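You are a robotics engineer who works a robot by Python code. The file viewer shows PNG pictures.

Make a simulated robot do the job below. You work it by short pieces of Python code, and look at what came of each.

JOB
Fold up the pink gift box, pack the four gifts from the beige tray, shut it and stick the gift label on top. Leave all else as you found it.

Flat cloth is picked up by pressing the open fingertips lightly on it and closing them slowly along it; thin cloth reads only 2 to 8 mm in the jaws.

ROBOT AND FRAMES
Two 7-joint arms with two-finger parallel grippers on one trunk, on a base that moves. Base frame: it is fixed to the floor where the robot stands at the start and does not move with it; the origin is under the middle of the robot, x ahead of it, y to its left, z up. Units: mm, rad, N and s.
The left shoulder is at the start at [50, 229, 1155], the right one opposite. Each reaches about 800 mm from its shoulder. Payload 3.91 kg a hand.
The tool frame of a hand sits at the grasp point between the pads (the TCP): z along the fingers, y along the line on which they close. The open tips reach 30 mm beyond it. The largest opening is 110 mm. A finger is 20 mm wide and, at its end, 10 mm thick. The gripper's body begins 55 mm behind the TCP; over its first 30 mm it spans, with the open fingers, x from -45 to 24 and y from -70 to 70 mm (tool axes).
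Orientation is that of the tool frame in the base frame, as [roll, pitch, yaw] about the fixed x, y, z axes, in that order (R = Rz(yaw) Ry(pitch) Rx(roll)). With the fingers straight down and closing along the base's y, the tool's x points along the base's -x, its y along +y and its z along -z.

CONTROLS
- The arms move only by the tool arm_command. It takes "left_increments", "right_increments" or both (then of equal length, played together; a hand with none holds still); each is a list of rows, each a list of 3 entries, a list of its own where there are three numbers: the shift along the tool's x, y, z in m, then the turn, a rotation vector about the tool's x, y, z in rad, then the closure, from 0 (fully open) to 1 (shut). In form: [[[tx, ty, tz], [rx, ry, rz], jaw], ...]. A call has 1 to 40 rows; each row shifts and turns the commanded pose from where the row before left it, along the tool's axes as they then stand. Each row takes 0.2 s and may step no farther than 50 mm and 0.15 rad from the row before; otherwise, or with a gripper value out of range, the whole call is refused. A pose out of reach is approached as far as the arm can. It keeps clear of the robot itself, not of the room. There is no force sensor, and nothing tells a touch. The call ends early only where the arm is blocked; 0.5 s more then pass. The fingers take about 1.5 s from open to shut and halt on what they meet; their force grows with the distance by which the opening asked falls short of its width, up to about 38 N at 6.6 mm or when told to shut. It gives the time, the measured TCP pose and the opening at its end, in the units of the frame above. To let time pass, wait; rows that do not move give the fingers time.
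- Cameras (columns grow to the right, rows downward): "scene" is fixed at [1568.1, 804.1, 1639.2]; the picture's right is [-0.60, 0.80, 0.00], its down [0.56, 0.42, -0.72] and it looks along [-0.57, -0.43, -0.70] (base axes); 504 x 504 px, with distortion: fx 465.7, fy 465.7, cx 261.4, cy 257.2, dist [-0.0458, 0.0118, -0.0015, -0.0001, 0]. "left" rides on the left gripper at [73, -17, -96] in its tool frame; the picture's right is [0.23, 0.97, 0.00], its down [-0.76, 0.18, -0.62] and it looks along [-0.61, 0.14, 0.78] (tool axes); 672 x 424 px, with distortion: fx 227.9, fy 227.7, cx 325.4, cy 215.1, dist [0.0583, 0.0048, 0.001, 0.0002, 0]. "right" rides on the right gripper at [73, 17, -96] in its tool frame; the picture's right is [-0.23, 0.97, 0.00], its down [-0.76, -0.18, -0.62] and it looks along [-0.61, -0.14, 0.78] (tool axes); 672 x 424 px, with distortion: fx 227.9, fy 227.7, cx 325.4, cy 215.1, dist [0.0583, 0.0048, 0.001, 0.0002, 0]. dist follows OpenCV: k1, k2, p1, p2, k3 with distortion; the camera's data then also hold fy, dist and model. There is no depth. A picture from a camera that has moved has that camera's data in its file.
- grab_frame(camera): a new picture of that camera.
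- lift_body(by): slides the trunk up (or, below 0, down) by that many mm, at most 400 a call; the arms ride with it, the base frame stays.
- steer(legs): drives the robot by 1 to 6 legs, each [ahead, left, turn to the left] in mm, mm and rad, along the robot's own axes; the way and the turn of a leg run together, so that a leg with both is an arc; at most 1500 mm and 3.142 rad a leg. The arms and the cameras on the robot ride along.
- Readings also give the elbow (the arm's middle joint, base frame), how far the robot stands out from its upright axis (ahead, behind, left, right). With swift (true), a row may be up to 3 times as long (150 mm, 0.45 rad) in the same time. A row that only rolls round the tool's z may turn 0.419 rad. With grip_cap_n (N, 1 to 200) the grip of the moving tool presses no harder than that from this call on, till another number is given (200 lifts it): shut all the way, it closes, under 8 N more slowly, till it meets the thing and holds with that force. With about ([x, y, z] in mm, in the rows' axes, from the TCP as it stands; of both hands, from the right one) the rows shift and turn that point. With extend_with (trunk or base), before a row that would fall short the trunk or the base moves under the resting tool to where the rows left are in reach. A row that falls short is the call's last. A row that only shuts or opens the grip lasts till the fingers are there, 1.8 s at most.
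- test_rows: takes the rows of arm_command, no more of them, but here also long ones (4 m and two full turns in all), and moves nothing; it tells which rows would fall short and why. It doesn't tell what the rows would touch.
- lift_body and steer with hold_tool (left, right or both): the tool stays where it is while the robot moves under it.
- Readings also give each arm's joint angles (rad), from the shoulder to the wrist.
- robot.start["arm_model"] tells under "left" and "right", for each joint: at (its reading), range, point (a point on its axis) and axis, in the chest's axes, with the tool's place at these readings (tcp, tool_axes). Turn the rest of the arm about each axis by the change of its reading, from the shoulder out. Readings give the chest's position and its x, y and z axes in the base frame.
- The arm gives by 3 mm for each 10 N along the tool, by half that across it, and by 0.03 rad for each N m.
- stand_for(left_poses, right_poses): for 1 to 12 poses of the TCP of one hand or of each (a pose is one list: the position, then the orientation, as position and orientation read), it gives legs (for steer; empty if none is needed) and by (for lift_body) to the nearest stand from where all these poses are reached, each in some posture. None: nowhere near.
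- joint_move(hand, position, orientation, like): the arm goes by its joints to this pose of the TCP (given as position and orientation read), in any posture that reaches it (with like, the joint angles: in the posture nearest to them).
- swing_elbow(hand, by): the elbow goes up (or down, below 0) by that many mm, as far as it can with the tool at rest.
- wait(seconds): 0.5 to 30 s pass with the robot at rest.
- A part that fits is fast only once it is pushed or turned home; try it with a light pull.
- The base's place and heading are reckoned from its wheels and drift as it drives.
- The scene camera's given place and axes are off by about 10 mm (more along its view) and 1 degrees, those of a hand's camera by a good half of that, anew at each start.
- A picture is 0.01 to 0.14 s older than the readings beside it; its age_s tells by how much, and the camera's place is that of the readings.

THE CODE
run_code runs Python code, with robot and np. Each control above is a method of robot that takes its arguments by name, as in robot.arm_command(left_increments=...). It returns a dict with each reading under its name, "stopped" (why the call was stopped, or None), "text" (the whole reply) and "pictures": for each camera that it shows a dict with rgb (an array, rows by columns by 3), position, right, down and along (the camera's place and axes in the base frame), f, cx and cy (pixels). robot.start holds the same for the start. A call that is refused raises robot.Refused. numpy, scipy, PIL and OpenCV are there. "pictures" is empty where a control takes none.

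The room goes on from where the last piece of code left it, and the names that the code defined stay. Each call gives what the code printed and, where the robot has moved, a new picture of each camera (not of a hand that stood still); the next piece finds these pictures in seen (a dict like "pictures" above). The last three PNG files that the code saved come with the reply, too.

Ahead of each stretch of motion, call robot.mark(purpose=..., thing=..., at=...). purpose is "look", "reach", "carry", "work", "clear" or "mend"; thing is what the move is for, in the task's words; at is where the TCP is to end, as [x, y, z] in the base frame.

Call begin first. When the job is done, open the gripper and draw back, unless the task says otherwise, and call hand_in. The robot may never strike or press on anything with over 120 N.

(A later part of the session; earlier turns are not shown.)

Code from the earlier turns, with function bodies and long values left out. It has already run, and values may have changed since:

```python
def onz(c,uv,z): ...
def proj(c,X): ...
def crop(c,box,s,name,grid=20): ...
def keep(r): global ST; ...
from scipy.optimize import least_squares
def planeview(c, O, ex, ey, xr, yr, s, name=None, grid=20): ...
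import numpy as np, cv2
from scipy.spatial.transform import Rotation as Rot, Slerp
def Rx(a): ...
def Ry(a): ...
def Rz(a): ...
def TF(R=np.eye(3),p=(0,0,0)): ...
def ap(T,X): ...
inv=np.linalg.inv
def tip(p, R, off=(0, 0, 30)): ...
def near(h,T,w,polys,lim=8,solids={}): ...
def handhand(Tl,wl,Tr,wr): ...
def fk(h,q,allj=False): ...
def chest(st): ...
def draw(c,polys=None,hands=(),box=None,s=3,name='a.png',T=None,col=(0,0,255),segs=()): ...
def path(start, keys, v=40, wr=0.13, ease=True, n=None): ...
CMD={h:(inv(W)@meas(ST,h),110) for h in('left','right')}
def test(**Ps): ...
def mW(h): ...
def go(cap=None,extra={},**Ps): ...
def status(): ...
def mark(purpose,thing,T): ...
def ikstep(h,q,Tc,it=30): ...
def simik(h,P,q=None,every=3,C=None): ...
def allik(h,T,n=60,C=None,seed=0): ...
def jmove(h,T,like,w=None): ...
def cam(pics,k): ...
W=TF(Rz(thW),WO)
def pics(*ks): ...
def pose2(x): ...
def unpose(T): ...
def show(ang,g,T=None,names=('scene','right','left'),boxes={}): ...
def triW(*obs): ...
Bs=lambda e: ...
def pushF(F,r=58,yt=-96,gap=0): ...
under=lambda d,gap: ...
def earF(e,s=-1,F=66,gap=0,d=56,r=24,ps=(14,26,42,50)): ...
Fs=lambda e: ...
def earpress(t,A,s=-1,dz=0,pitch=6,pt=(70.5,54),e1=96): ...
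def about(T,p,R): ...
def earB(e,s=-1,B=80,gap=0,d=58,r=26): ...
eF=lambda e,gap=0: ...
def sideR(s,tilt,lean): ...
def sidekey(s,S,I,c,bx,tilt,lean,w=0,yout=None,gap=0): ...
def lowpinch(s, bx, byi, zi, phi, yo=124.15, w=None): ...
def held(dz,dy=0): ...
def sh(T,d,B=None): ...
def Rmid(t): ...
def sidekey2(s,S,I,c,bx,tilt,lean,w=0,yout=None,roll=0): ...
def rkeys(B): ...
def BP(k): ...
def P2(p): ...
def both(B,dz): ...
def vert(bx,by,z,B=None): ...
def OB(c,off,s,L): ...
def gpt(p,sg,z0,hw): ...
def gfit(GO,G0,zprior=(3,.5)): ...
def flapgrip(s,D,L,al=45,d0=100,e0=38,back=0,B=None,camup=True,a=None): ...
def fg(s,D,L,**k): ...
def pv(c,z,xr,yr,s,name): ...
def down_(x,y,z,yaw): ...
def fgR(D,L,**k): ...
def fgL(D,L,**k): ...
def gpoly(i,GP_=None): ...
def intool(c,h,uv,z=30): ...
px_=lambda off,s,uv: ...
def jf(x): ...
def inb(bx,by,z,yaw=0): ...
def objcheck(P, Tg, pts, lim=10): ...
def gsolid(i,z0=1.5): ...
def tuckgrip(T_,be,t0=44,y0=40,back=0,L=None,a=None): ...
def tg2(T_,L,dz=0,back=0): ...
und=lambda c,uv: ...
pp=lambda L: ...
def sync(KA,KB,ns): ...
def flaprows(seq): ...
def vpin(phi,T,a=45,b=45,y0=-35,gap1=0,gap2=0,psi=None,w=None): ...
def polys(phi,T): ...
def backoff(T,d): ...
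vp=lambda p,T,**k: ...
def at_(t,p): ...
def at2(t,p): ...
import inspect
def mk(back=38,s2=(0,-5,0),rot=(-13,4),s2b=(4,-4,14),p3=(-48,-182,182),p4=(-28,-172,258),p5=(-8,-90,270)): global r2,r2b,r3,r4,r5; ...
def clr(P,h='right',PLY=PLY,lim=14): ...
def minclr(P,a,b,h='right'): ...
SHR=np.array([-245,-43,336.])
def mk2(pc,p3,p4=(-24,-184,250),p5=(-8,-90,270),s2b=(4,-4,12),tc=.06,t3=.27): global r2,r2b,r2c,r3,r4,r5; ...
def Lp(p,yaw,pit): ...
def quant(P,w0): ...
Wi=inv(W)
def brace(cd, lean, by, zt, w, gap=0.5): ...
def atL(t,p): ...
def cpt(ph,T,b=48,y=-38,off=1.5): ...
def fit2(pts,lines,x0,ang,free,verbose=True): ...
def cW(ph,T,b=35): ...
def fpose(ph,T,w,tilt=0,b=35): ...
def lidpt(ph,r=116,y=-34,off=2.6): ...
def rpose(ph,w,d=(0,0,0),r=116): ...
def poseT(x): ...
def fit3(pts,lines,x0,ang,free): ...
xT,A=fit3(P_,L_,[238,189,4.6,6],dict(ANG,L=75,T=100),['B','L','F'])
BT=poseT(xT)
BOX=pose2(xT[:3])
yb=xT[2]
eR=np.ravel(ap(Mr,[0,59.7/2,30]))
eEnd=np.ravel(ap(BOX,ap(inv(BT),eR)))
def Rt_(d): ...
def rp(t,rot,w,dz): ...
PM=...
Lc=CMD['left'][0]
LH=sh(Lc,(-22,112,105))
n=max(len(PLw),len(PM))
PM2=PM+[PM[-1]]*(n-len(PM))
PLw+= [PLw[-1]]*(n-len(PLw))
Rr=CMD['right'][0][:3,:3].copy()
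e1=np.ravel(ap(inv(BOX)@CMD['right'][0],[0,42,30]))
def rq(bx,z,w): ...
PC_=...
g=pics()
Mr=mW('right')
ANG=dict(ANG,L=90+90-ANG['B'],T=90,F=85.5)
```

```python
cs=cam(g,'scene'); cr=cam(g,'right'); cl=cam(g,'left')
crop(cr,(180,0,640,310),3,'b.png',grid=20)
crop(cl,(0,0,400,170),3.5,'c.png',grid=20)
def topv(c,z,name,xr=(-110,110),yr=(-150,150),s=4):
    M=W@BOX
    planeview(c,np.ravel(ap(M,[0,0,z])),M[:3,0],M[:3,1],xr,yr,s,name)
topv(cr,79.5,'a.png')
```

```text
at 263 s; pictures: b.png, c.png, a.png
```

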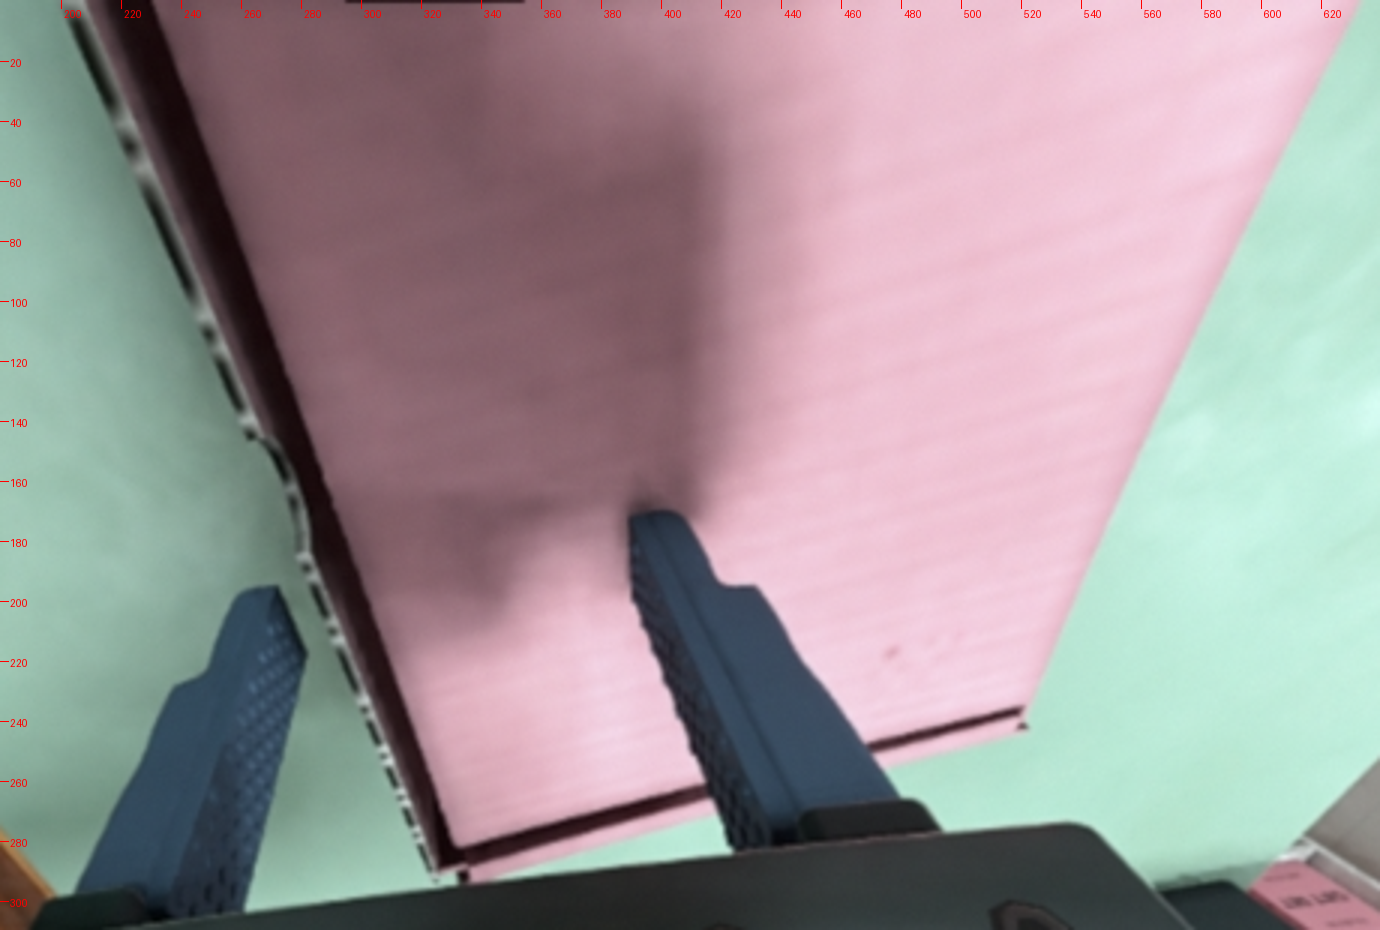

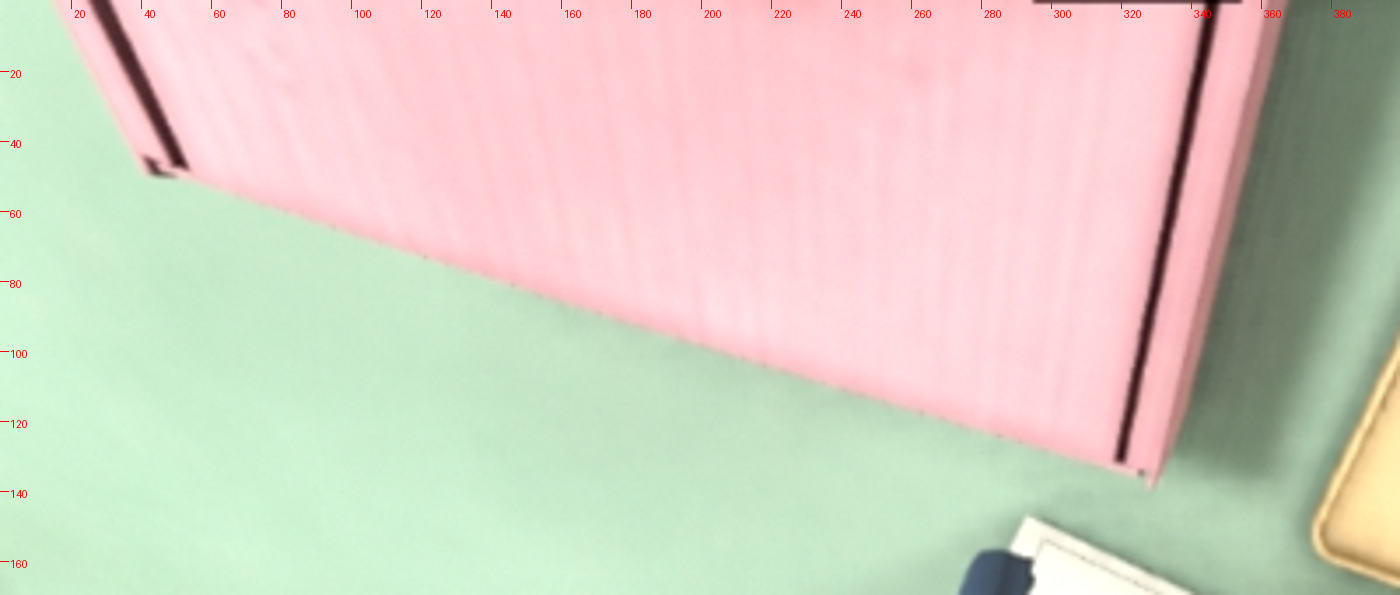

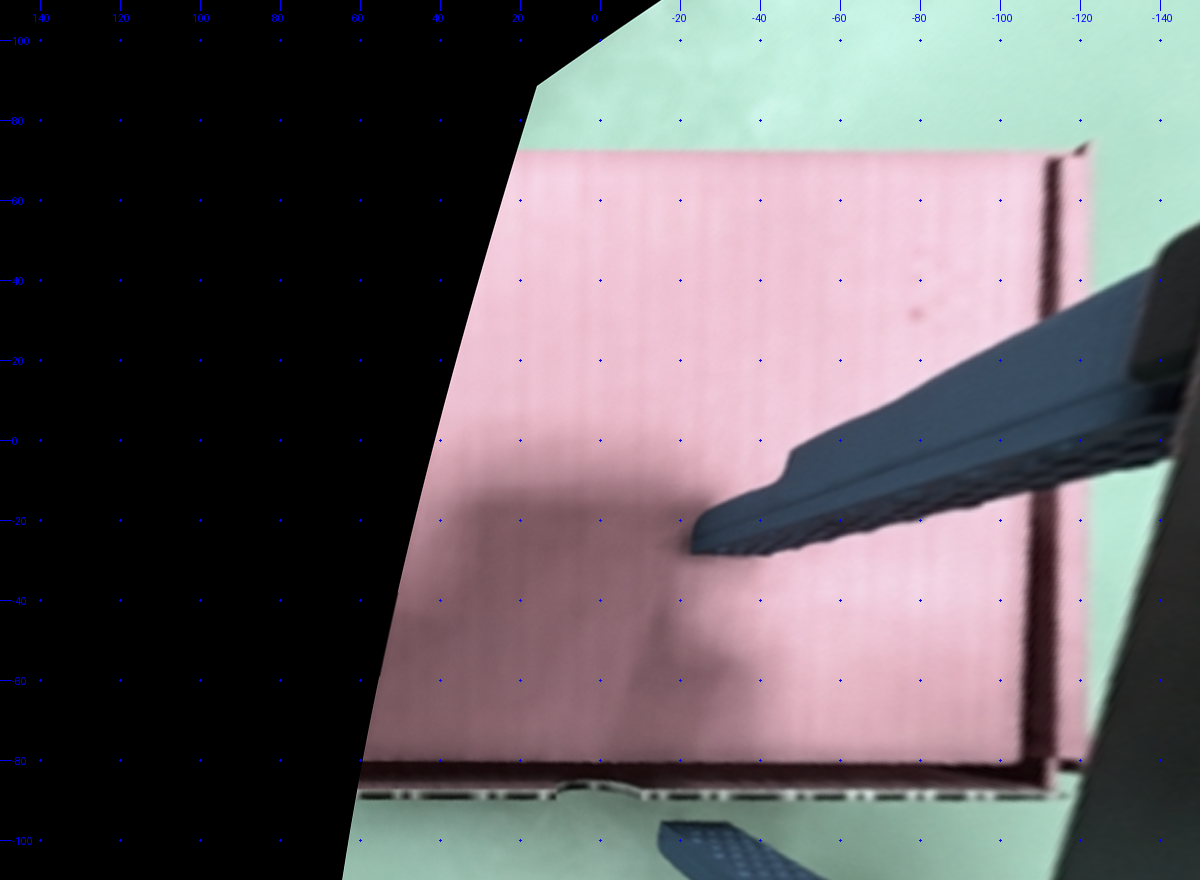

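```python
PS_=[rq(-28.6,74.5,72),rq(-28.6,73,68),rq(-28.6,73,64),rq(-28.6,73,60),rq(-28.6,73,56),rq(-28.6,73,52),rq(-28.6,73,52)]
for T,w in PS_: print(ap(inv(BOX)@T,[0,-w/2,30]).round(1))
mark('work','front wall and lid of the gift box',PS_[-1][0])
go(right=PS_)
gA=pics(); Mr=mW('right'); print('rear',ap(inv(BOX)@Mr,[0,26,30]))
topv(cam(gA,'right'),79.5,'a.png')
```

```text
[-99.6 -33.1  62.3]
[-95.6 -33.2  61.5]
[-91.7 -33.2  62.1]
[-87.7 -33.3  62.8]
[-83.8 -33.3  63.5]
[-79.8 -33.3  64.2]
[-79.8 -33.3  64.2]
left W [300.15 330.54 190.5 ] err [-0.08 -1.38  0.87] rot [ 0.17 -0.39 -0.07] w 40.3 q [1.53, 0.42, -1.34, 1.07, 1.54, -1.64, 0.72]
right W [178.17 153.18 102.8 ] err [-2.47  1.11  4.65] rot [ 0.15 -0.39 -0.27] w 53.1 q [1.93, 0.21, -2.17, 1.67, -1.42, 1.0, -0.27]
t 264.9 chest [-295.26  185.42  336.5 ]
rear [-30.81 -32.71  77.87]
at 265 s; pictures: scene, right, a.png
```

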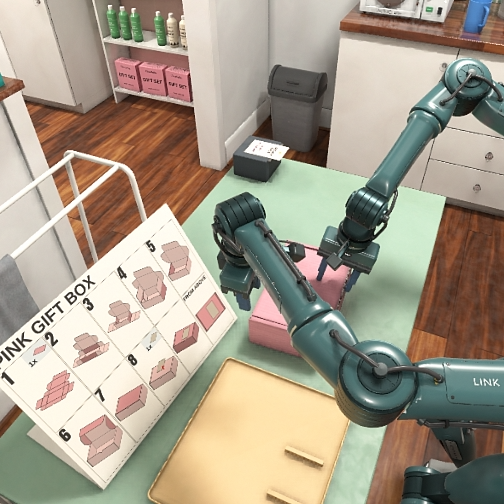

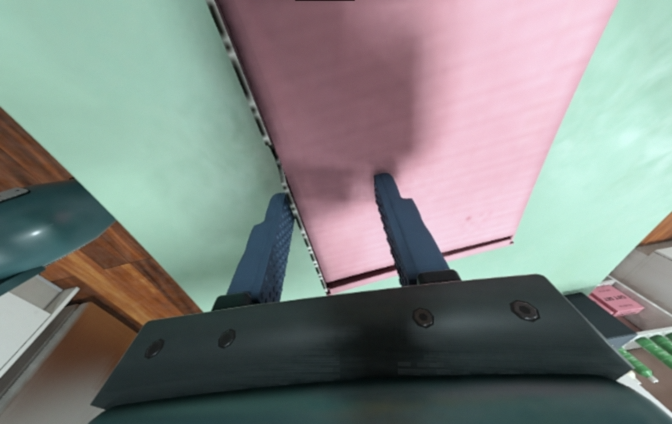

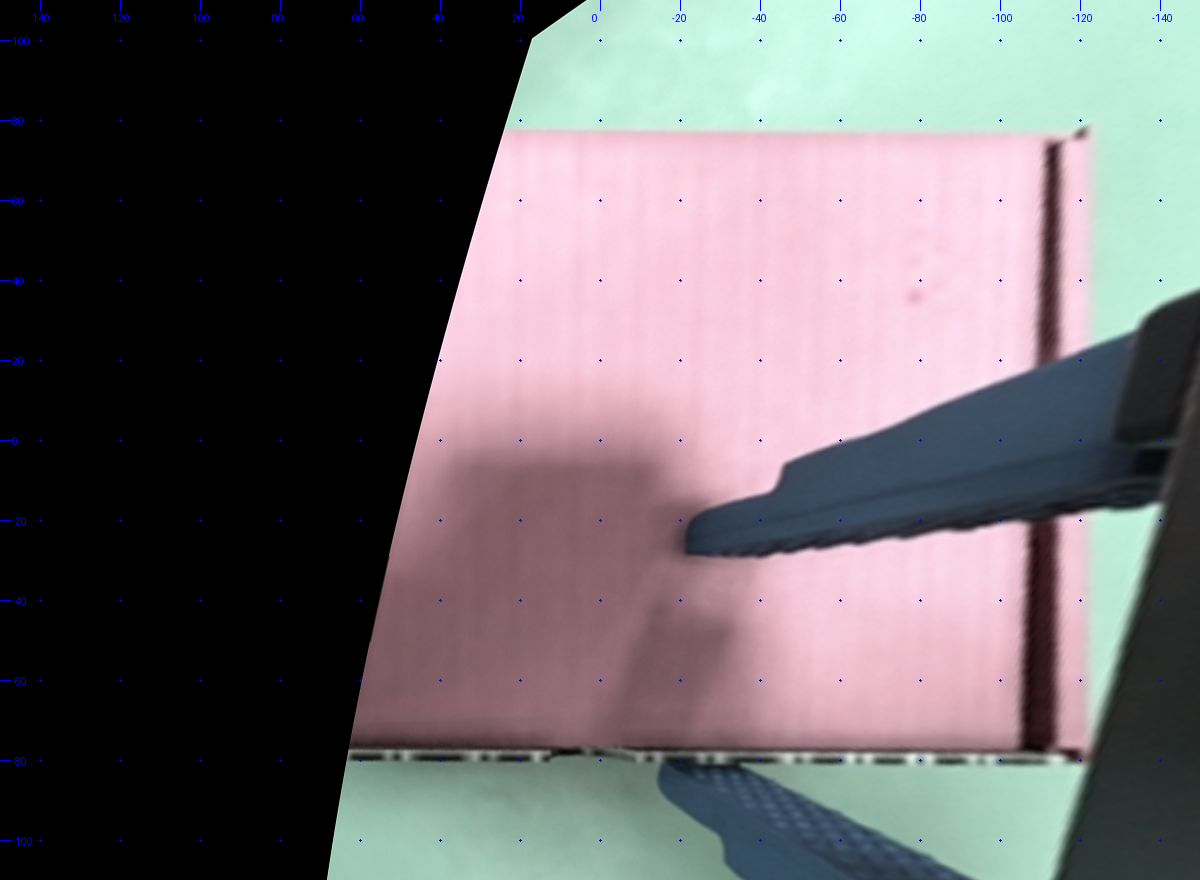

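```python
def hor(p,az,pitch,roll=0):
    R=Rz(az)@Ry(pitch)@Rx(roll)@np.array([[0,0,1.],[1,0,0],[0,1,0]])
    return tip(np.array(p,float),R)
GL=hor((484,-269,80),-8,2); print(GL[:3,3],np.linalg.norm(ap(GL,[0,0,-190])-SHR))
for T in (hor((484,-269,80),-12,3),hor((197,166,95),-8,12),hor((197,166,95),4,12)):
    print(np.linalg.norm(ap(T,[0,0,-190])-SHR))
    s=allik('right',T,n=40)
    if s is not None:
        for q in s[:10]: print(q)
print(robot.start['arm_model']['right'].keys() if isinstance(robot.start['arm_model']['right'],dict) else '')
print([j['range'] for j in robot.start['arm_model']['right']['joints']] if 'joints' in robot.start['arm_model']['right'] else robot.start['arm_model']['right'])
```

```text
[ 454.31 -264.83   81.05] 601.0375105572873
597.1522697600741
[ 0.85  0.29  0.09  0.55  2.51 -0.13 -0.83]
[ 0.85  0.28  0.12  0.55  2.41 -0.14 -0.76]
[ 0.85  0.25  0.22  0.55  2.19 -0.16 -0.64]
[ 0.86  0.39 -0.3   0.55 -2.51 -0.13 -1.7 ]
[ 0.89  0.16  0.59  0.55  1.64 -0.26 -0.46]
[ 0.9   0.15  0.61  0.55  1.62 -0.26 -0.46]
[ 0.9   0.15  0.64  0.55  1.59 -0.27 -0.46]
[ 0.9   0.48 -0.66  0.55 -1.85 -0.21 -2.03]
[ 0.91  0.14  0.68  0.55  1.54 -0.28 -0.46]
[ 0.91  0.49 -0.72  0.55 -1.79 -0.22 -2.05]
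384.2120366940072
[-0.06 -0.22 -0.68  1.91 -1.15 -0.95  2.41]
[-0.05 -0.21 -0.69  1.91 -1.15 -0.96  2.42]
[-0.04 -0.19 -0.7   1.91 -1.14 -0.98  2.43]
[ 0.04 -0.11 -0.78  1.91 -1.09 -1.09  2.49]
[ 0.08 -0.07 -0.81  1.91 -1.07 -1.14  2.52]
[ 0.08 -0.06 -0.82  1.91 -1.06 -1.14  2.53]
[ 0.09 -0.06 -0.83  1.91 -1.06 -1.15  2.53]
[ 0.09 -0.06 -0.83  1.91 -1.06 -1.15  2.53]
[ 0.27  0.08 -1.    1.91 -0.94 -1.35  2.66]
[ 0.31  0.11 -1.04  1.91 -0.91 -1.39  2.7 ]
356.9841222658097
[-0.08 -0.11 -0.62  2.02 -0.83 -0.8   2.18]
[-0.08 -0.11 -0.63  2.02 -0.83 -0.81  2.19]
[-0.07 -0.1  -0.64  2.02 -0.83 -0.82  2.21]
[-0.07 -0.1  -0.64  2.02 -0.83 -0.82  2.21]
[-0.06 -0.09 -0.64  2.02 -0.83 -0.83  2.22]
[-0.05 -0.07 -0.65  2.02 -0.83 -0.84  2.23]
[-0.04 -0.05 -0.67  2.02 -0.83 -0.86  2.26]
[-0.04 -0.05 -0.67  2.02 -0.83 -0.86  2.26]
[ 0.01  0.   -0.71  2.02 -0.83 -0.91  2.32]
[ 0.33  0.27 -1.04  2.02 -0.74 -1.22  2.67]
dict_keys(['at', 'range', 'point', 'axis', 'slides', 'tcp', 'tool_axes'])
{'at': [1.71304, 0.20735, -1.33291, 1.59157, -1.42087, 1.83242, -1.72089], 'range': [[-1.15192, 2.96706], [-0.40143, 2.56563], [-2.56563, 2.56563], [0.03491, 2.51327], [-2.86234, 2.86234], [-2.00713, 2.00713], [-3.00197, 3.00197]], 'point': [[50.0, -164.6, 0.0], [50.0, -229.0, 0.0], [140.1, -248.1, 12.9], [353.6, -273.8, 48.3], [386.9, -185.8, 76.0], [416.4, 9.0, 128.8], [416.4, 9.0, 73.8]], 'axis': [[0.0, -1.0, 0.0], [0.1418, 0.0, -0.9899], [0.9687, -0.2058, 0.1388], [-0.1859, -0.2307, 0.9551], [0.1445, 0.9551, 0.2588], [-0.9888, 0.1495, 0.0], [0.0, 0.0, -1.0]], 'slides': [False, False, False, False, False, False, False], 'tcp': [416.4, 9.0, -61.2], 'tool_axes': [[-1.0, 0.0001, 0.0], [0.0001, 1.0, 0.0], [0.0, 0.0, -1.0]]}
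at 265 s; pictures: none, as the robot has not moved
```

```python
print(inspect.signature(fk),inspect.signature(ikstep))
qn=np.array(ST['right_joint angles']); o=fk('right',qn); print(type(o),[np.shape(x) for x in o] if isinstance(o,tuple) else np.shape(o))
def fkW(q,dz=0):
    o=fk('right',np.array(q)); T=o[0] if isinstance(o,tuple) else o
    return sh(inv(W)@chest(ST)@T,(0,0,dz))
print(fkW(qn),mW('right'))
def ikq(T,q0,wq=0.5):
    def f(q):
        M=fkW(q); return np.r_[M[:3,3]-T[:3,3],200*Rot.from_matrix(M[:3,:3]@T[:3,:3].T).as_rotvec(),wq*(q-q0)*np.array([1,1,8,1,1,1,1])]
    s=least_squares(f,q0); return s.x,np.abs(s.fun[:6]).max()
PRE=hor((425,-255,125),-8,12)
for q3 in (-2.0,-1.7,-1.3):
    print(ikq(PRE,np.array([1.4,0.6,q3,1.2,-0.8,-0.6,-1.6])),ikq(GL,np.array([1.1,0.6,q3,0.5,-0.8,-0.6,-1.6])))
```

```text
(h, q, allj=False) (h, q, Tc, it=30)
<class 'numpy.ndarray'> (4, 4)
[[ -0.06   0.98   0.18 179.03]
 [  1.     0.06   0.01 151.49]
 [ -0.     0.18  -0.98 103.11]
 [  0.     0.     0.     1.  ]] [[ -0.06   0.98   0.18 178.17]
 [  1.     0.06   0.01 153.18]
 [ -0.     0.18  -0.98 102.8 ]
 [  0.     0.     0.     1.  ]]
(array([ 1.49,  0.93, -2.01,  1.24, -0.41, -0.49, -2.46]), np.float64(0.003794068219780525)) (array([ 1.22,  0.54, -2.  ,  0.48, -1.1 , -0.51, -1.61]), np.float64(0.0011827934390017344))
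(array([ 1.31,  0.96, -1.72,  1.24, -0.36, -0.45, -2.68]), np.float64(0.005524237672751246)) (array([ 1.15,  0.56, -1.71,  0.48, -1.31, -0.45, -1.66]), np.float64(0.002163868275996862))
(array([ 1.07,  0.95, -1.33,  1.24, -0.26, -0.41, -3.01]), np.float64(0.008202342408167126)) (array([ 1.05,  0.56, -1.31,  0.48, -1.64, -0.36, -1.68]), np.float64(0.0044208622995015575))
at 265 s; pictures: none, as the robot has not moved
```

```python
Rc=CMD['right'][0]
u1=(sh(Rc,(-2,0,6)),58); u2=(sh(Rc,(-2,-6,28)),58)
u3=(TF(Rz(-4)@Ry(-8)@Rc[:3,:3],(205,110,160)),52)
PRE=hor((425,-255,122),-8,10)
qa,_=ikq(u3[0],qn); qb,_=ikq(PRE,np.array([1.5,0.9,-2.05,1.2,-0.4,-0.5,-2.4]))
print(qa,qb)
def viaq(t):
    return fkW(qa+(qb-qa)*t)
keys=[u2,u3]+[(viaq(t),52-28*t) for t in (.2,.4,.6,.8)]+[(PRE,24)]
for T,w in keys: print(T[:3,3].round(),T[:3,2].round(2),T[:3,0].round(2))
PT=[u1]+path(u1,keys,v=44,wr=0.14)
print(len(PT)); simik('right',PT,every=2)
GLt=hor((484,-269,80),-8,2)
test(right=PT+path(PT[-1],[(hor((455,-265,84),-8,3),24),(GLt,24)],v=20))
```

```text
[ 2.06  0.33 -2.17  1.74 -1.48  1.03 -0.23] [ 1.48  0.91 -2.05  1.23 -0.5  -0.53 -2.34]
[179. 146. 126.] [ 0.17  0.01 -0.99] [-0.06  1.   -0.  ]
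[205. 110. 160.] [ 0.3  -0.01 -0.95] [ 0.01  1.   -0.01]
[234. 130. 147.] [ 0.26  0.35 -0.9 ] [-0.18  0.93  0.31]
[290. 115. 151.] [ 0.39  0.59 -0.7 ] [-0.31  0.81  0.51]
[356.  44. 156.] [ 0.66  0.59 -0.47] [-0.36  0.8   0.49]
[402. -84. 147.] [ 0.9   0.32 -0.29] [-0.23  0.93  0.3 ]
[ 396. -251.  127.] [ 0.98 -0.14 -0.17] [0.14 0.99 0.  ]
19
0 [1.93, 0.21, -2.17, 1.66, -1.41, 1.0, -0.29] 0.0 0.0 el [ 341. -278.   97.]
2 [2.04, 0.3, -2.17, 1.73, -1.45, 1.02, -0.26] 0.0 0.0 el [ 323. -306.  127.]
4 [1.97, 0.42, -2.12, 1.7, -1.44, 0.86, -0.44] 0.0 0.0 el [ 321. -341.  104.]
6 [1.84, 0.53, -2.03, 1.62, -1.37, 0.69, -0.71] 0.0 0.0 el [ 319. -370.   64.]
8 [1.69, 0.63, -1.92, 1.53, -1.32, 0.48, -0.98] 0.0 0.0 el [ 310. -397.   24.]
10 [1.6, 0.72, -1.89, 1.46, -1.39, 0.24, -1.1] 0.0 0.0 el [ 296. -418.    1.]
12 [1.43, 0.82, -1.71, 1.41, -2.13, 0.17, -0.6] 0.0 0.0 el [ 274. -441.  -34.]
14 [1.07, 0.85, -1.22, 1.34, -2.59, 0.24, -0.55] 0.0 0.0 el [ 246. -449. -100.]
16 [0.73, 0.77, -0.67, 1.31, -2.8, 0.36, -0.81] 0.0 0.0 el [ 215. -436. -162.]
18 [0.56, 0.53, -0.15, 1.23, -2.84, 0.38, -1.34] 0.0 0.0 el [ 210. -383. -217.]
every row is in reach
at 265 s; pictures: scene
```

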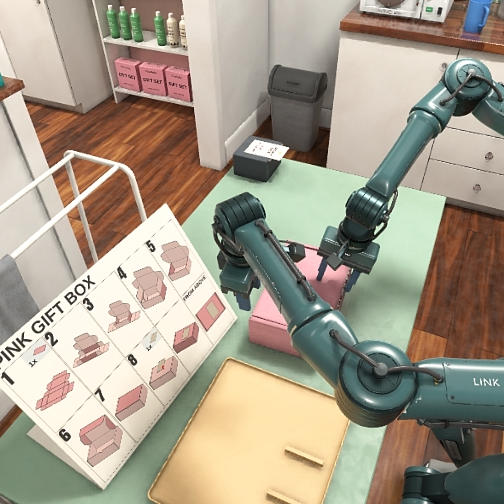

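```python
u3=(sh(Rc,(4,-18,52)),40)
PU=[u1]+path(u1,[(u2[0],54),u3],v=24)
PRE=hor((420,-259,112),-8,8)
qa,_=ikq(u3[0],qn); qb,e=ikq(PRE,np.array([1.5,0.9,-2.1,1.2,-0.5,-0.5,-2.3])); print(qa,qb,e)
PLY=polys(90,90)
for t in np.linspace(0,1,11):
    T=fkW(qa+(qb-qa)*t); print(round(t,1),T[:3,3].round(),near('right',T,40,PLY,lim=40,solids={'table':((0,-360,-40),(620,900,0)),'disp':((465,-328,0),(606,-205,81))}),handhand(CMD['left'][0],40,T,40))
for T,w in PU: print(T[:3,3].round(),w)
```

```text
[ 2.04  0.26 -2.17  1.69 -1.3   1.04 -0.38] [ 1.47  0.9  -2.1   1.21 -0.6  -0.59 -2.22] 0.0004960851499348315
0.0 [185. 134. 150.] {'f-t:F': 36.8, 'f-t:L': 36.0, 'f-t:T': 36.0} 63.5
0.1 [203. 145. 142.] {'f-t:F': 36.5, 'f+t:L': 35.7, 'f-t:L': 26.8, 'f-t:T': 32.0} 73.9
0.2 [228. 150. 140.] {'f+t:L': 34.6, 'f-t:L': 22.3} 73.8
0.3 [259. 144. 140.] {'f+t:L': 38.6, 'f-t:L': 21.1, 'f-r:L': 39.7} 89.0
0.4 [293. 125. 142.] {'f-t:B': 37.6, 'f-t:L': 21.4, 'f-r:L': 36.6} 119.0
0.5 [328.  92. 142.] {'f-t:B': 21.9, 'f-r:B': 36.0, 'f-t:L': 21.9, 'f-r:L': 33.4, 'f-t:eBr': 37.2, 'f-r:eBr': 39.6, 'f-t:Dr': 30.8, 'f-r:Dr': 34.2, 'f-t:Sr': 38.9, 'f-r:Sr': 39.0, 'f-t:Ir': 34.1, 'f-r:Ir': 36.2} 156.0
0.6 [361.  45. 141.] {} 197.1
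0.7 [387. -16. 137.] {} 245.8
0.8 [402. -88. 131.] {} 303.4
0.9 [ 404. -169.  124.] {} 365.7
1.0 [ 391. -255.  116.] {} 420.8
[179. 152. 104.] 58
[179. 148. 120.] 55.05899276172967
[181. 141. 136.] 48.5369927341076
[185. 134. 150.] 40.0
at 265 s; pictures: none, as the robot has not moved
```

```python
u3=(sh(Rc,(4,-22,64)),26)
PU=[u1]+path(u1,[(u2[0],58),u3],v=26)
for T,w in PU: print(T[:3,3].round(),w)
mark('clear','lid of the gift box',u3[0])
go(right=PU)
g=pics()
topv(cam(g,'right'),79.5,'a.png'); topv(cam(g,'left'),79.5,'b.png')
```

```text
[179. 152. 104.] 58
[179. 149. 115.] 58.0
[180. 142. 135.] 49.893522173763266
[183. 134. 153.] 33.964507391254415
[185. 130. 162.] 26.0
left W [299.94 331.82 190.2 ] err [-0.28 -0.1   0.57] rot [ 0.17 -0.39 -0.07] w 40.3 q [1.53, 0.42, -1.34, 1.07, 1.54, -1.64, 0.72]
right W [183.27 131.86 161.2 ] err [-1.38  1.8  -0.95] rot [ 0.53 -0.08 -0.33] w 26.2 q [2.02, 0.31, -2.1, 1.7, -1.33, 1.1, -0.37]
t 266.4 chest [-294.01  186.35  337.5 ]
Traceback (most recent call last):
  File "code188", line 8, in <module>
    topv(cam(g,'right'),79.5,'a.png'); topv(cam(g,'left'),79.5,'b.png')
         ~~~^^^^^^^^^^^
  File "code20", line 19, in cam
    c=adj(pics[k],CAL[k])
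  File "code11", line 20, in adj
    R=Rc(c);c2=dict(c);R2=Rot.from_rotvec(d[:3]).as_matrix().T@R
TypeError: 'numpy.ndarray' object is not callable
at 266 s; pictures: scene, right
```

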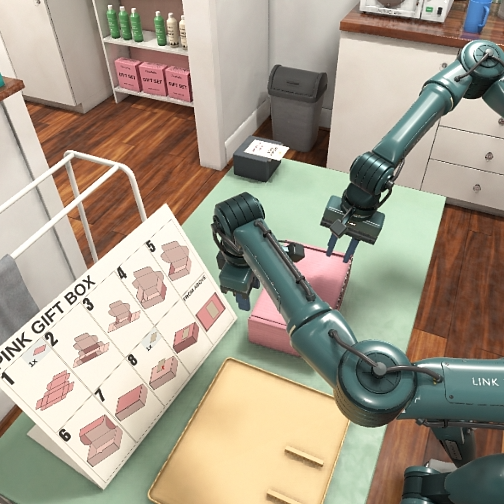

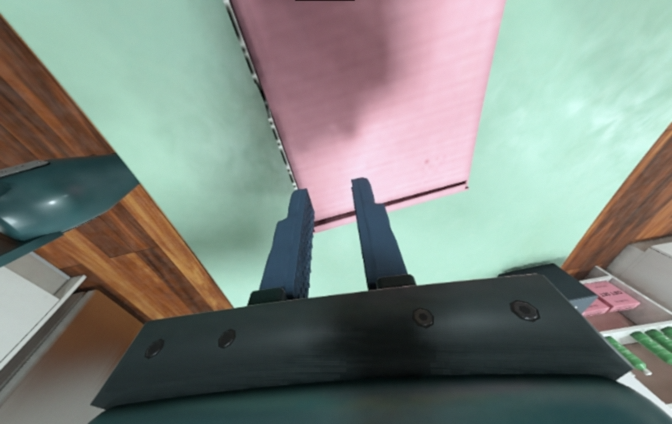

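```python
def Rc(c): return np.array([c['right'],c['down'],c['along']],float)
print(np.abs(np.array(cam(gA,'scene')['along'])-np.array(cs['along'])).max(), np.abs(np.array(cam(gA,'scene')['position'])-np.array(cs['position'])).max())
topv(cam(g,'right'),79.5,'a.png'); topv(cam(g,'left'),79.5,'b.png')
```

```text
2.4091932052772158e-05 0.00033878635053952166
at 266 s; pictures: a.png, b.png
```

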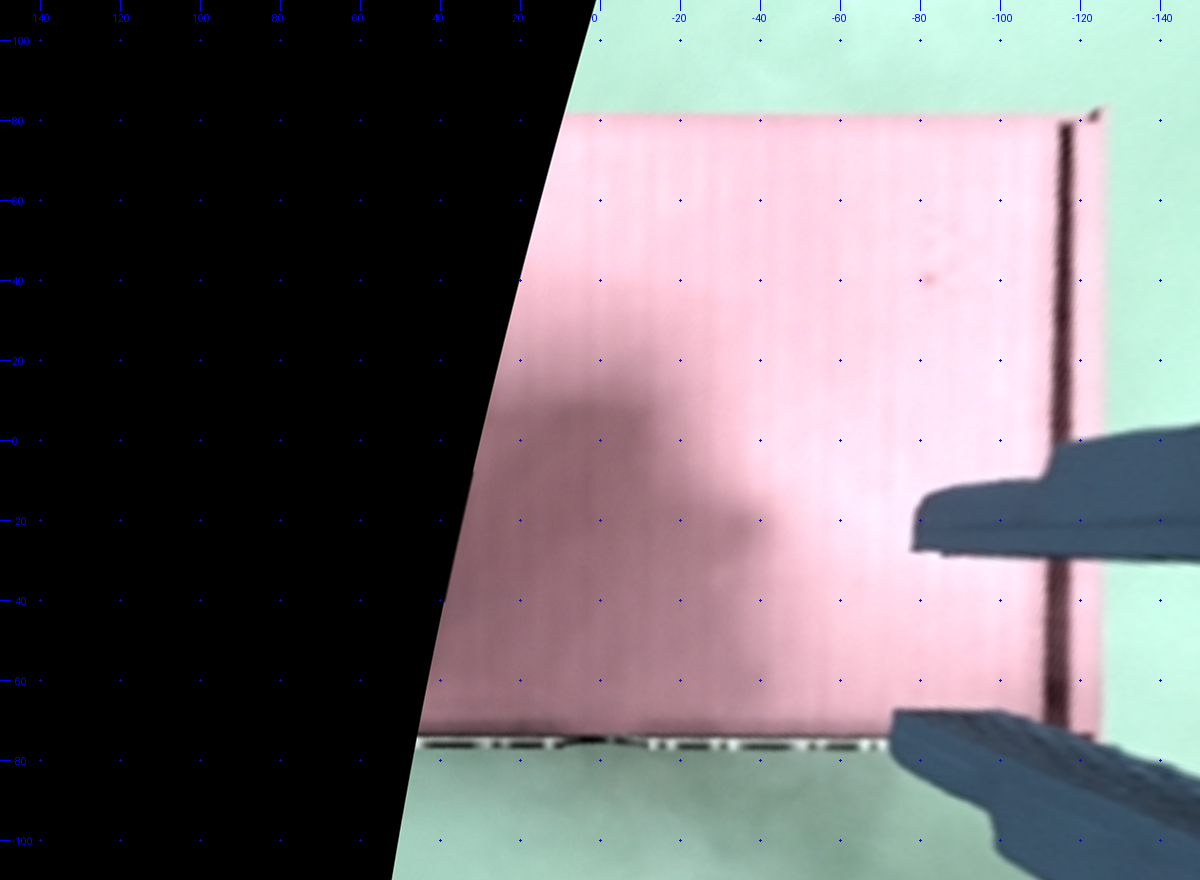

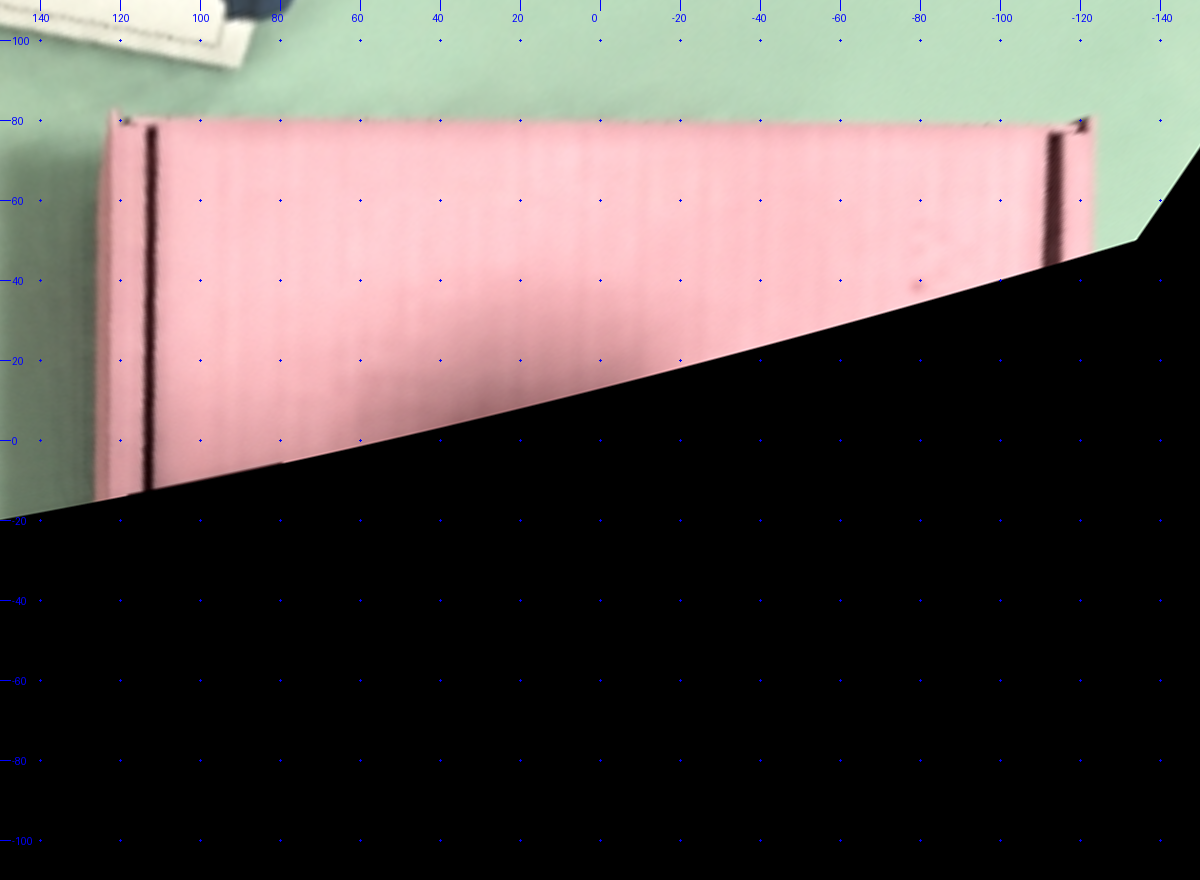

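```python
BOX=BOX@pose2([2.3,-0.8,-0.35]); ANG=dict(ANG,B=90.8,L=90.6,T=88.6,F=90,Dl=89,Dr=89); print(unpose(BOX))
gLid=g
mark('reach','gift label',PRE)
jmove('right',PRE,list(qb))
status()
g=pics()
cr=cam(g,'right'); cs=cam(g,'scene')
crop(cr,(200,80,460,260),5,'a.png',grid=10)
```

```text
[239.7  189.14   3.85]
None
left W [299.97 331.92 190.1 ] err [-0.26 -0.    0.47] rot [ 0.17 -0.39 -0.07] w 40.3 q [1.54, 0.42, -1.37, 1.07, 1.57, -1.62, 0.72]
right W [ 390.72 -253.84  115.5 ] err [ 0.14  1.02 -0.68] rot [-0.01  0.32  0.2 ] w 26.2 q [1.43, 0.91, -2.04, 1.21, -0.62, -0.57, -2.24]
t 269.8 chest [-293.11  186.24  339.3 ]
left W [299.97 331.92 190.1 ] err [-0.26 -0.    0.47] rot [ 0.17 -0.39 -0.07] w 40.3 q [1.54, 0.42, -1.37, 1.07, 1.57, -1.62, 0.72]
right W [ 390.72 -253.84  115.5 ] err [ 0.14  1.02 -0.68] rot [-0.01  0.32  0.2 ] w 26.2 q [1.43, 0.91, -2.04, 1.21, -0.62, -0.57, -2.24]
t 269.8 chest [-293.11  186.24  339.3 ]
at 270 s; pictures: scene, right, a.png
```

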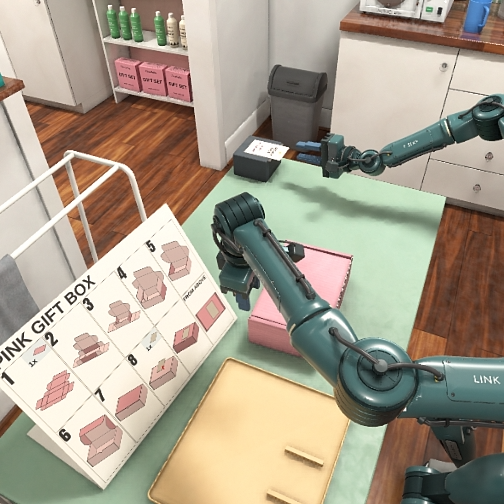

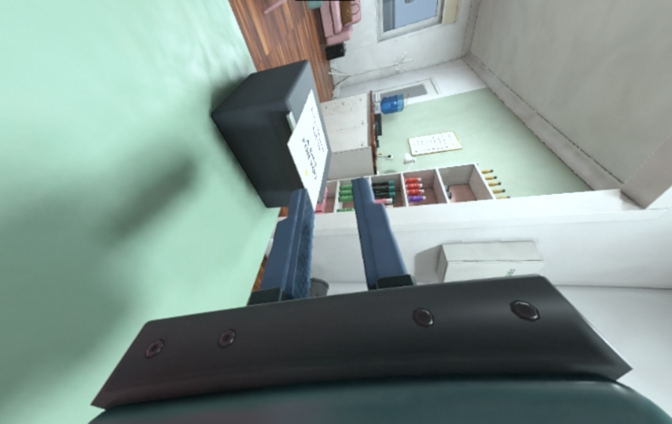

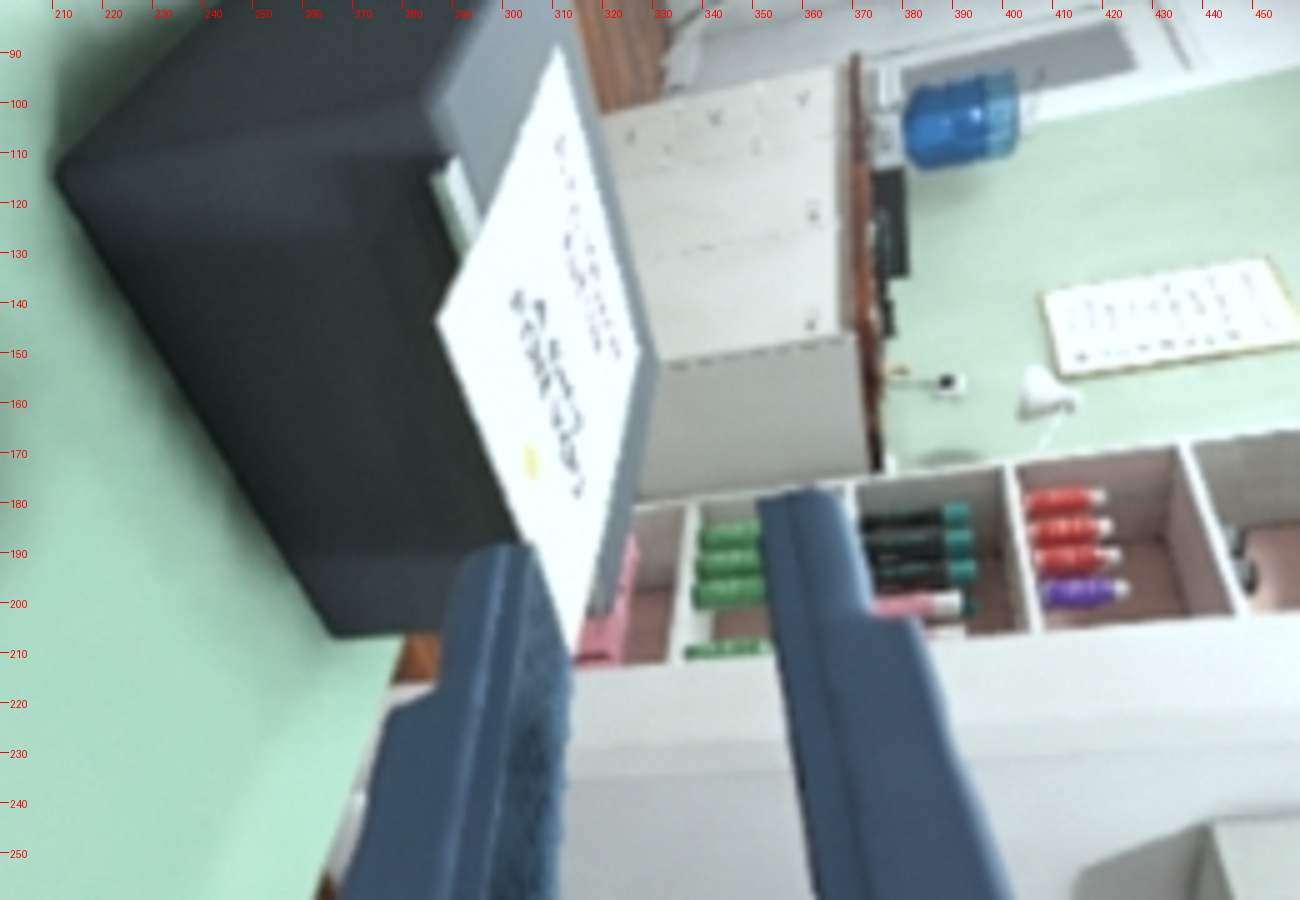

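```python
def pxl(off,s,uv): return np.array(off)+(np.array(uv,float)+.5)/s-.5
S={'nl':(876,527),'fl':(298,378),'fr':(484,178),'nr':(1036,312),'barL':(722,535),'dFL':(655,872)}
Rp={'nl':(436,321),'fl':(558,43),'fr':(641,353),'nr':(571,657),'barL':(440,175),'dFL':(53,177)}
LP={}
for k in S:
    X,r=triW((cs,pxl((225,128),16,S[k])),(cr,pxl((200,80),5,Rp[k]))); LP[k]=X; print(k,X,r)
# rectangle fit
def lab(x):
    M=TF(Rz(x[3])@Ry(x[4]),x[:3]); L2,W2=x[5]/2,x[6]/2
    return {k:np.ravel(ap(M,[a*L2,b*W2,0])) for k,(a,b) in dict(nl=(-1,1),fl=(1,1),fr=(1,-1),nr=(-1,-1)).items()}
def fr_(x):
    C=lab(x); r=[]
    for k in C:
        r+=list(np.ravel(proj(cr,ap(W,C[k])))-pxl((200,80),5,Rp[k]))
        r+=list(0.6*(np.ravel(proj(cs,ap(W,C[k])))-pxl((225,128),16,S[k])))
    return np.r_[r,(x[5]-115)*.5,(x[6]-75)*.5]
s_=least_squares(fr_,[524,-269,80,0,0,115,75]); print(s_.x,s_.fun.round(1)); print(lab(s_.x))
# check with the fingertips in both cameras
Mr=mW('right')
print([np.ravel(proj(cr,ap(W@Mr,[10,y,30]))) for y in (-13.1,13.1)],pxl((200,80),5,(533,545)),pxl((200,80),5,(760,498)))
draw(cs,hands=(('right',Mr,26.2),),box=(225,125,345,190),s=10,name='b.png')
```

```text
nl [ 472.31 -243.4    71.64] [array([ 0.1, -0.6]), array([-2.2, -0.7])]
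fl [ 588.16 -244.07   73.41] [array([ 0.1, -0.3]), array([-0.9, -0.4])]
fr [ 584.38 -319.52   75.3 ] [array([ 0.1, -0.3]), array([-0.7, -0.3])]
nr [ 470.23 -317.78   73.91] [array([ 0.2, -0.3]), array([-0.9, -0.5])]
barL [ 497.6  -231.74   70.62] [array([ 0.1, -0.6]), array([-2.3, -0.8])]
dFL [ 508.67 -224.95   -3.  ] [array([-0.1, -0.3]), array([-1.2, -0.1])]
[ 528.52 -281.93   74.44   -0.25   -0.67  114.66   76.04] [ 0.1 -0.2  0.3 -0.7  0.3  0.1  0.4 -0.4 -0.6 -0.4 -0.1 -0.3 -0.4  0.2  0.1 -0.4 -0.2  0.5]
{'nl': array([ 471.35, -243.66,   73.77]), 'fl': array([ 586.01, -244.16,   75.11]), 'fr': array([ 585.68, -320.19,   75.11]), 'nr': array([ 471.03, -319.7 ,   73.77])}
[array([307.08, 188.1 ]), array([349.39, 180.03])] [306.2 188.6] [351.6 179.2]
at 270 s; pictures: b.png
```

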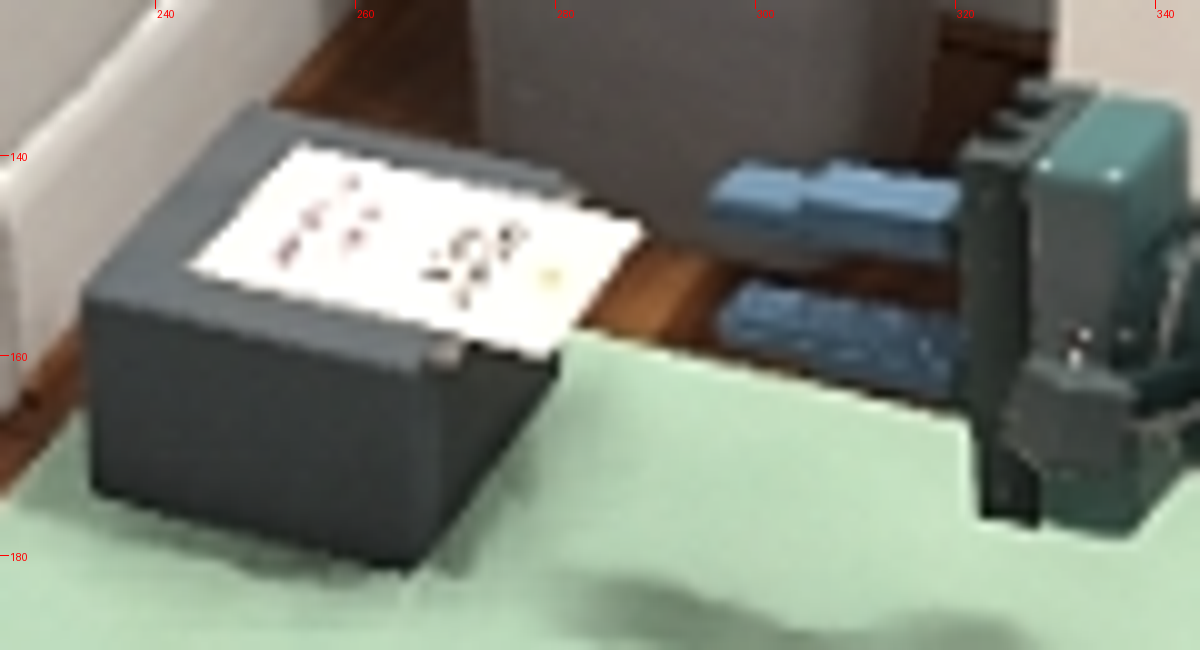

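```python
for nm,p,uv in [('lower inner L',[10,-13.1,30],(720,315)),('lower inner R',[-10,-13.1,30],(755,283)),('upper outer L',[10,23.1,28],(714,195)),('upper outer R',[-10,23.1,28],(750,163))]:
    print(nm,np.ravel(proj(cs,ap(W@Mr,p))),pxl((225,125),10,uv))
print('foot FL',ap(Wi,onz(cr,pxl((200,80),5,(53,177)),819.5)),'foot FR',ap(Wi,onz(cr,pxl((200,80),5,(334,637)),819.5)))
print('scene foot FL',ap(Wi,onz(cs,pxl((225,128),16,(655,872)),819.5)),'BL',ap(Wi,onz(cs,pxl((225,128),16,(145,738)),819.5)))
for z in (72,74,76,78):
    C={k:np.ravel(ap(Wi,onz(cr,pxl((200,80),5,Rp[k]),819.5+z))) for k in ('nl','fl','fr','nr','barL')}
    print(z,{k:v[:2].round(0).tolist() for k,v in C.items()},round(np.linalg.norm(C['nl']-C['nr']),1),round(np.linalg.norm(C['nl']-C['fl']),1))
```

```text
lower inner L [297.4  155.07] [296.55 156.05]
lower inner R [300.75 151.78] [300.05 152.85]
upper outer L [296.92 143.49] [295.95 144.05]
upper outer R [300.33 140.25] [299.55 140.85]
foot FL [[ 506.05 -224.37    0.  ]] foot FR [[ 506.77 -341.04    0.  ]]
scene foot FL [[ 506.13 -219.75    0.  ]] BL [[ 613.13 -221.79    0.  ]]
72 {'nl': [475.0, -246.0], 'fl': [597.0, -247.0], 'fr': [601.0, -330.0], 'nr': [476.0, -325.0], 'barL': [498.0, -233.0]} 78.9 122.2
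74 {'nl': [470.0, -243.0], 'fl': [589.0, -245.0], 'fr': [593.0, -325.0], 'nr': [472.0, -320.0], 'barL': [493.0, -231.0]} 76.7 118.7
76 {'nl': [466.0, -241.0], 'fl': [581.0, -243.0], 'fr': [585.0, -320.0], 'nr': [467.0, -315.0], 'barL': [488.0, -229.0]} 74.5 115.2
78 {'nl': [461.0, -239.0], 'fl': [573.0, -240.0], 'fr': [577.0, -316.0], 'nr': [462.0, -311.0], 'barL': [483.0, -227.0]} 72.2 111.8
at 270 s; pictures: none, as the robot has not moved
```

```python
bs=np.array([0.85,-0.8])
def fr_(x):
    C=lab(x); r=[]
    for k in C:
        r+=list(np.ravel(proj(cr,ap(W,C[k])))-pxl((200,80),5,Rp[k]))
        r+=list(0.8*(np.ravel(proj(cs,ap(W,C[k])))-pxl((225,128),16,S[k])-bs))
    return np.r_[r,(x[5]-115)*.5,(x[6]-75)*.5,x[4]*1.0]
s_=least_squares(fr_,[524,-269,80,0,0,115,75]); print(s_.x,s_.fun.round(1)); print(lab(s_.x))
print('bar',triW((cs,pxl((225,128),16,S['barL'])+bs),(cr,pxl((200,80),5,Rp['barL']))))
print('foot',triW((cs,pxl((225,128),16,S['dFL'])+bs),(cr,pxl((200,80),5,Rp['dFL']))))
for az,pit in [(-8,2),(-10,3)]:
    GL=hor((484,-280,76),az,pit); print(np.linalg.norm(ap(GL,[0,0,-190])-SHR))
    PG=path(CMD['right'],[(hor((444,-271,83),az,pit+1),26),(hor((462,-276,76.8),az,pit),26,14),(GL,26,10)],v=20)
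    test(right=PG)
    print(near('right',GL,26,{},lim=20,solids={'table':((0,-360,-40),(620,900,0))}))
```

```text
[ 526.69 -280.97   75.13   -0.46   -0.45  114.61   75.51] [ 0.3 -0.3  0.  -0.3  0.4  0.2  0.2  0.2 -0.6 -0.3 -0.5  0.4 -0.2  0.6 -0.2  0.2 -0.2  0.3 -0.4]
{'nl': array([ 469.69, -242.75,   74.68]), 'fl': array([ 584.3 , -243.67,   75.58]), 'fr': array([ 583.7 , -319.18,   75.58]), 'nr': array([ 469.09, -318.26,   74.68])}
bar (array([ 494.91, -231.34,   72.76]), [array([ 0. , -0.2]), array([-0.8, -0.2])])
foot (array([ 505.28, -224.09,    0.44]), [array([-0., -0.]), array([-0.1,  0. ])])
606.3567254608818
every row is in reach
{'body:table': 11.0}
603.3950018658445
every row is in reach
{'body:table': 12.5}
at 270 s; pictures: scene
```

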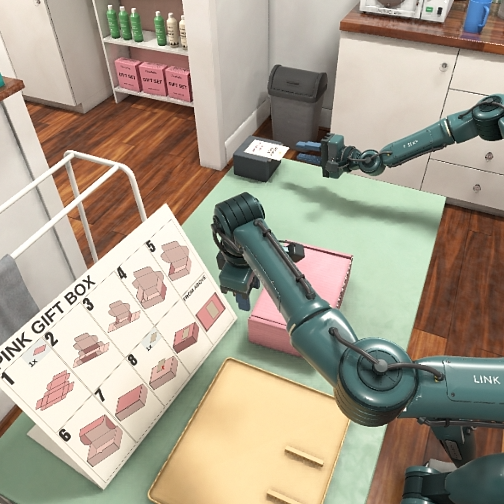

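```python
for p in ([25,-68,-55],[25,-68,-70],[25,-68,-115],[25,68,-55],[25,68,-115],[-25,68,-55]):
    print(p,(np.ravel(proj(cs,ap(W@Mr,p)))-bs-np.array([225,125])+.5)*10)
GL=hor((486,-280,75.4),-10,2.5)
PG=path(CMD['right'],[(hor((444,-270,83),-10,4),26),(hor((462,-275.5,76.6),-10,2.5),26,14),(GL,26,10)],v=20)
for T,w in PG: print(ap(T,[0,0,30]).round(1),near('right',T,w,{},lim=14,solids={'table':((0,-360,-40),(620,900,0)),'disp':((493,-341,0),(615,-222,74))}))
test(right=PG); simik('right',PG)
```

```text
[25, -68, -55] [979.06 561.09]
[25, -68, -70] [1027.89  570.65]
[25, -68, -115] [1177.59  599.99]
[25, 68, -55] [952.61 111.51]
[25, 68, -115] [1164.88  142.48]
[-25, 68, -55] [1036.04   29.16]
[ 425.9 -261.7  104.9] {}
[ 437.5 -267.    90.8] {}
[ 449.5 -271.7   81.1] {}
[ 461.8 -275.4   76.7] {'body:table': 12.5}
[ 471.5 -277.3   76.1] {'body:table': 11.9}
[ 481.2 -279.1   75.6] {'body:table': 11.4, 'f-t:disp': 10.7}
[ 486.  -280.    75.4] {'body:table': 11.2, 'f-t:disp': 5.8}
every row is in reach
0 [1.4, 0.89, -2.02, 1.16, -0.66, -0.59, -2.19] 0.0 0.0 el [ 255. -458.  -45.]
3 [1.24, 0.67, -1.98, 0.73, -0.92, -0.58, -1.86] 0.0 0.0 el [ 288. -407.  -90.]
6 [1.2, 0.5, -2.02, 0.38, -1.1, -0.49, -1.56] 0.0 0.0 el [ 308. -362. -111.]
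at 270 s; pictures: scene
```

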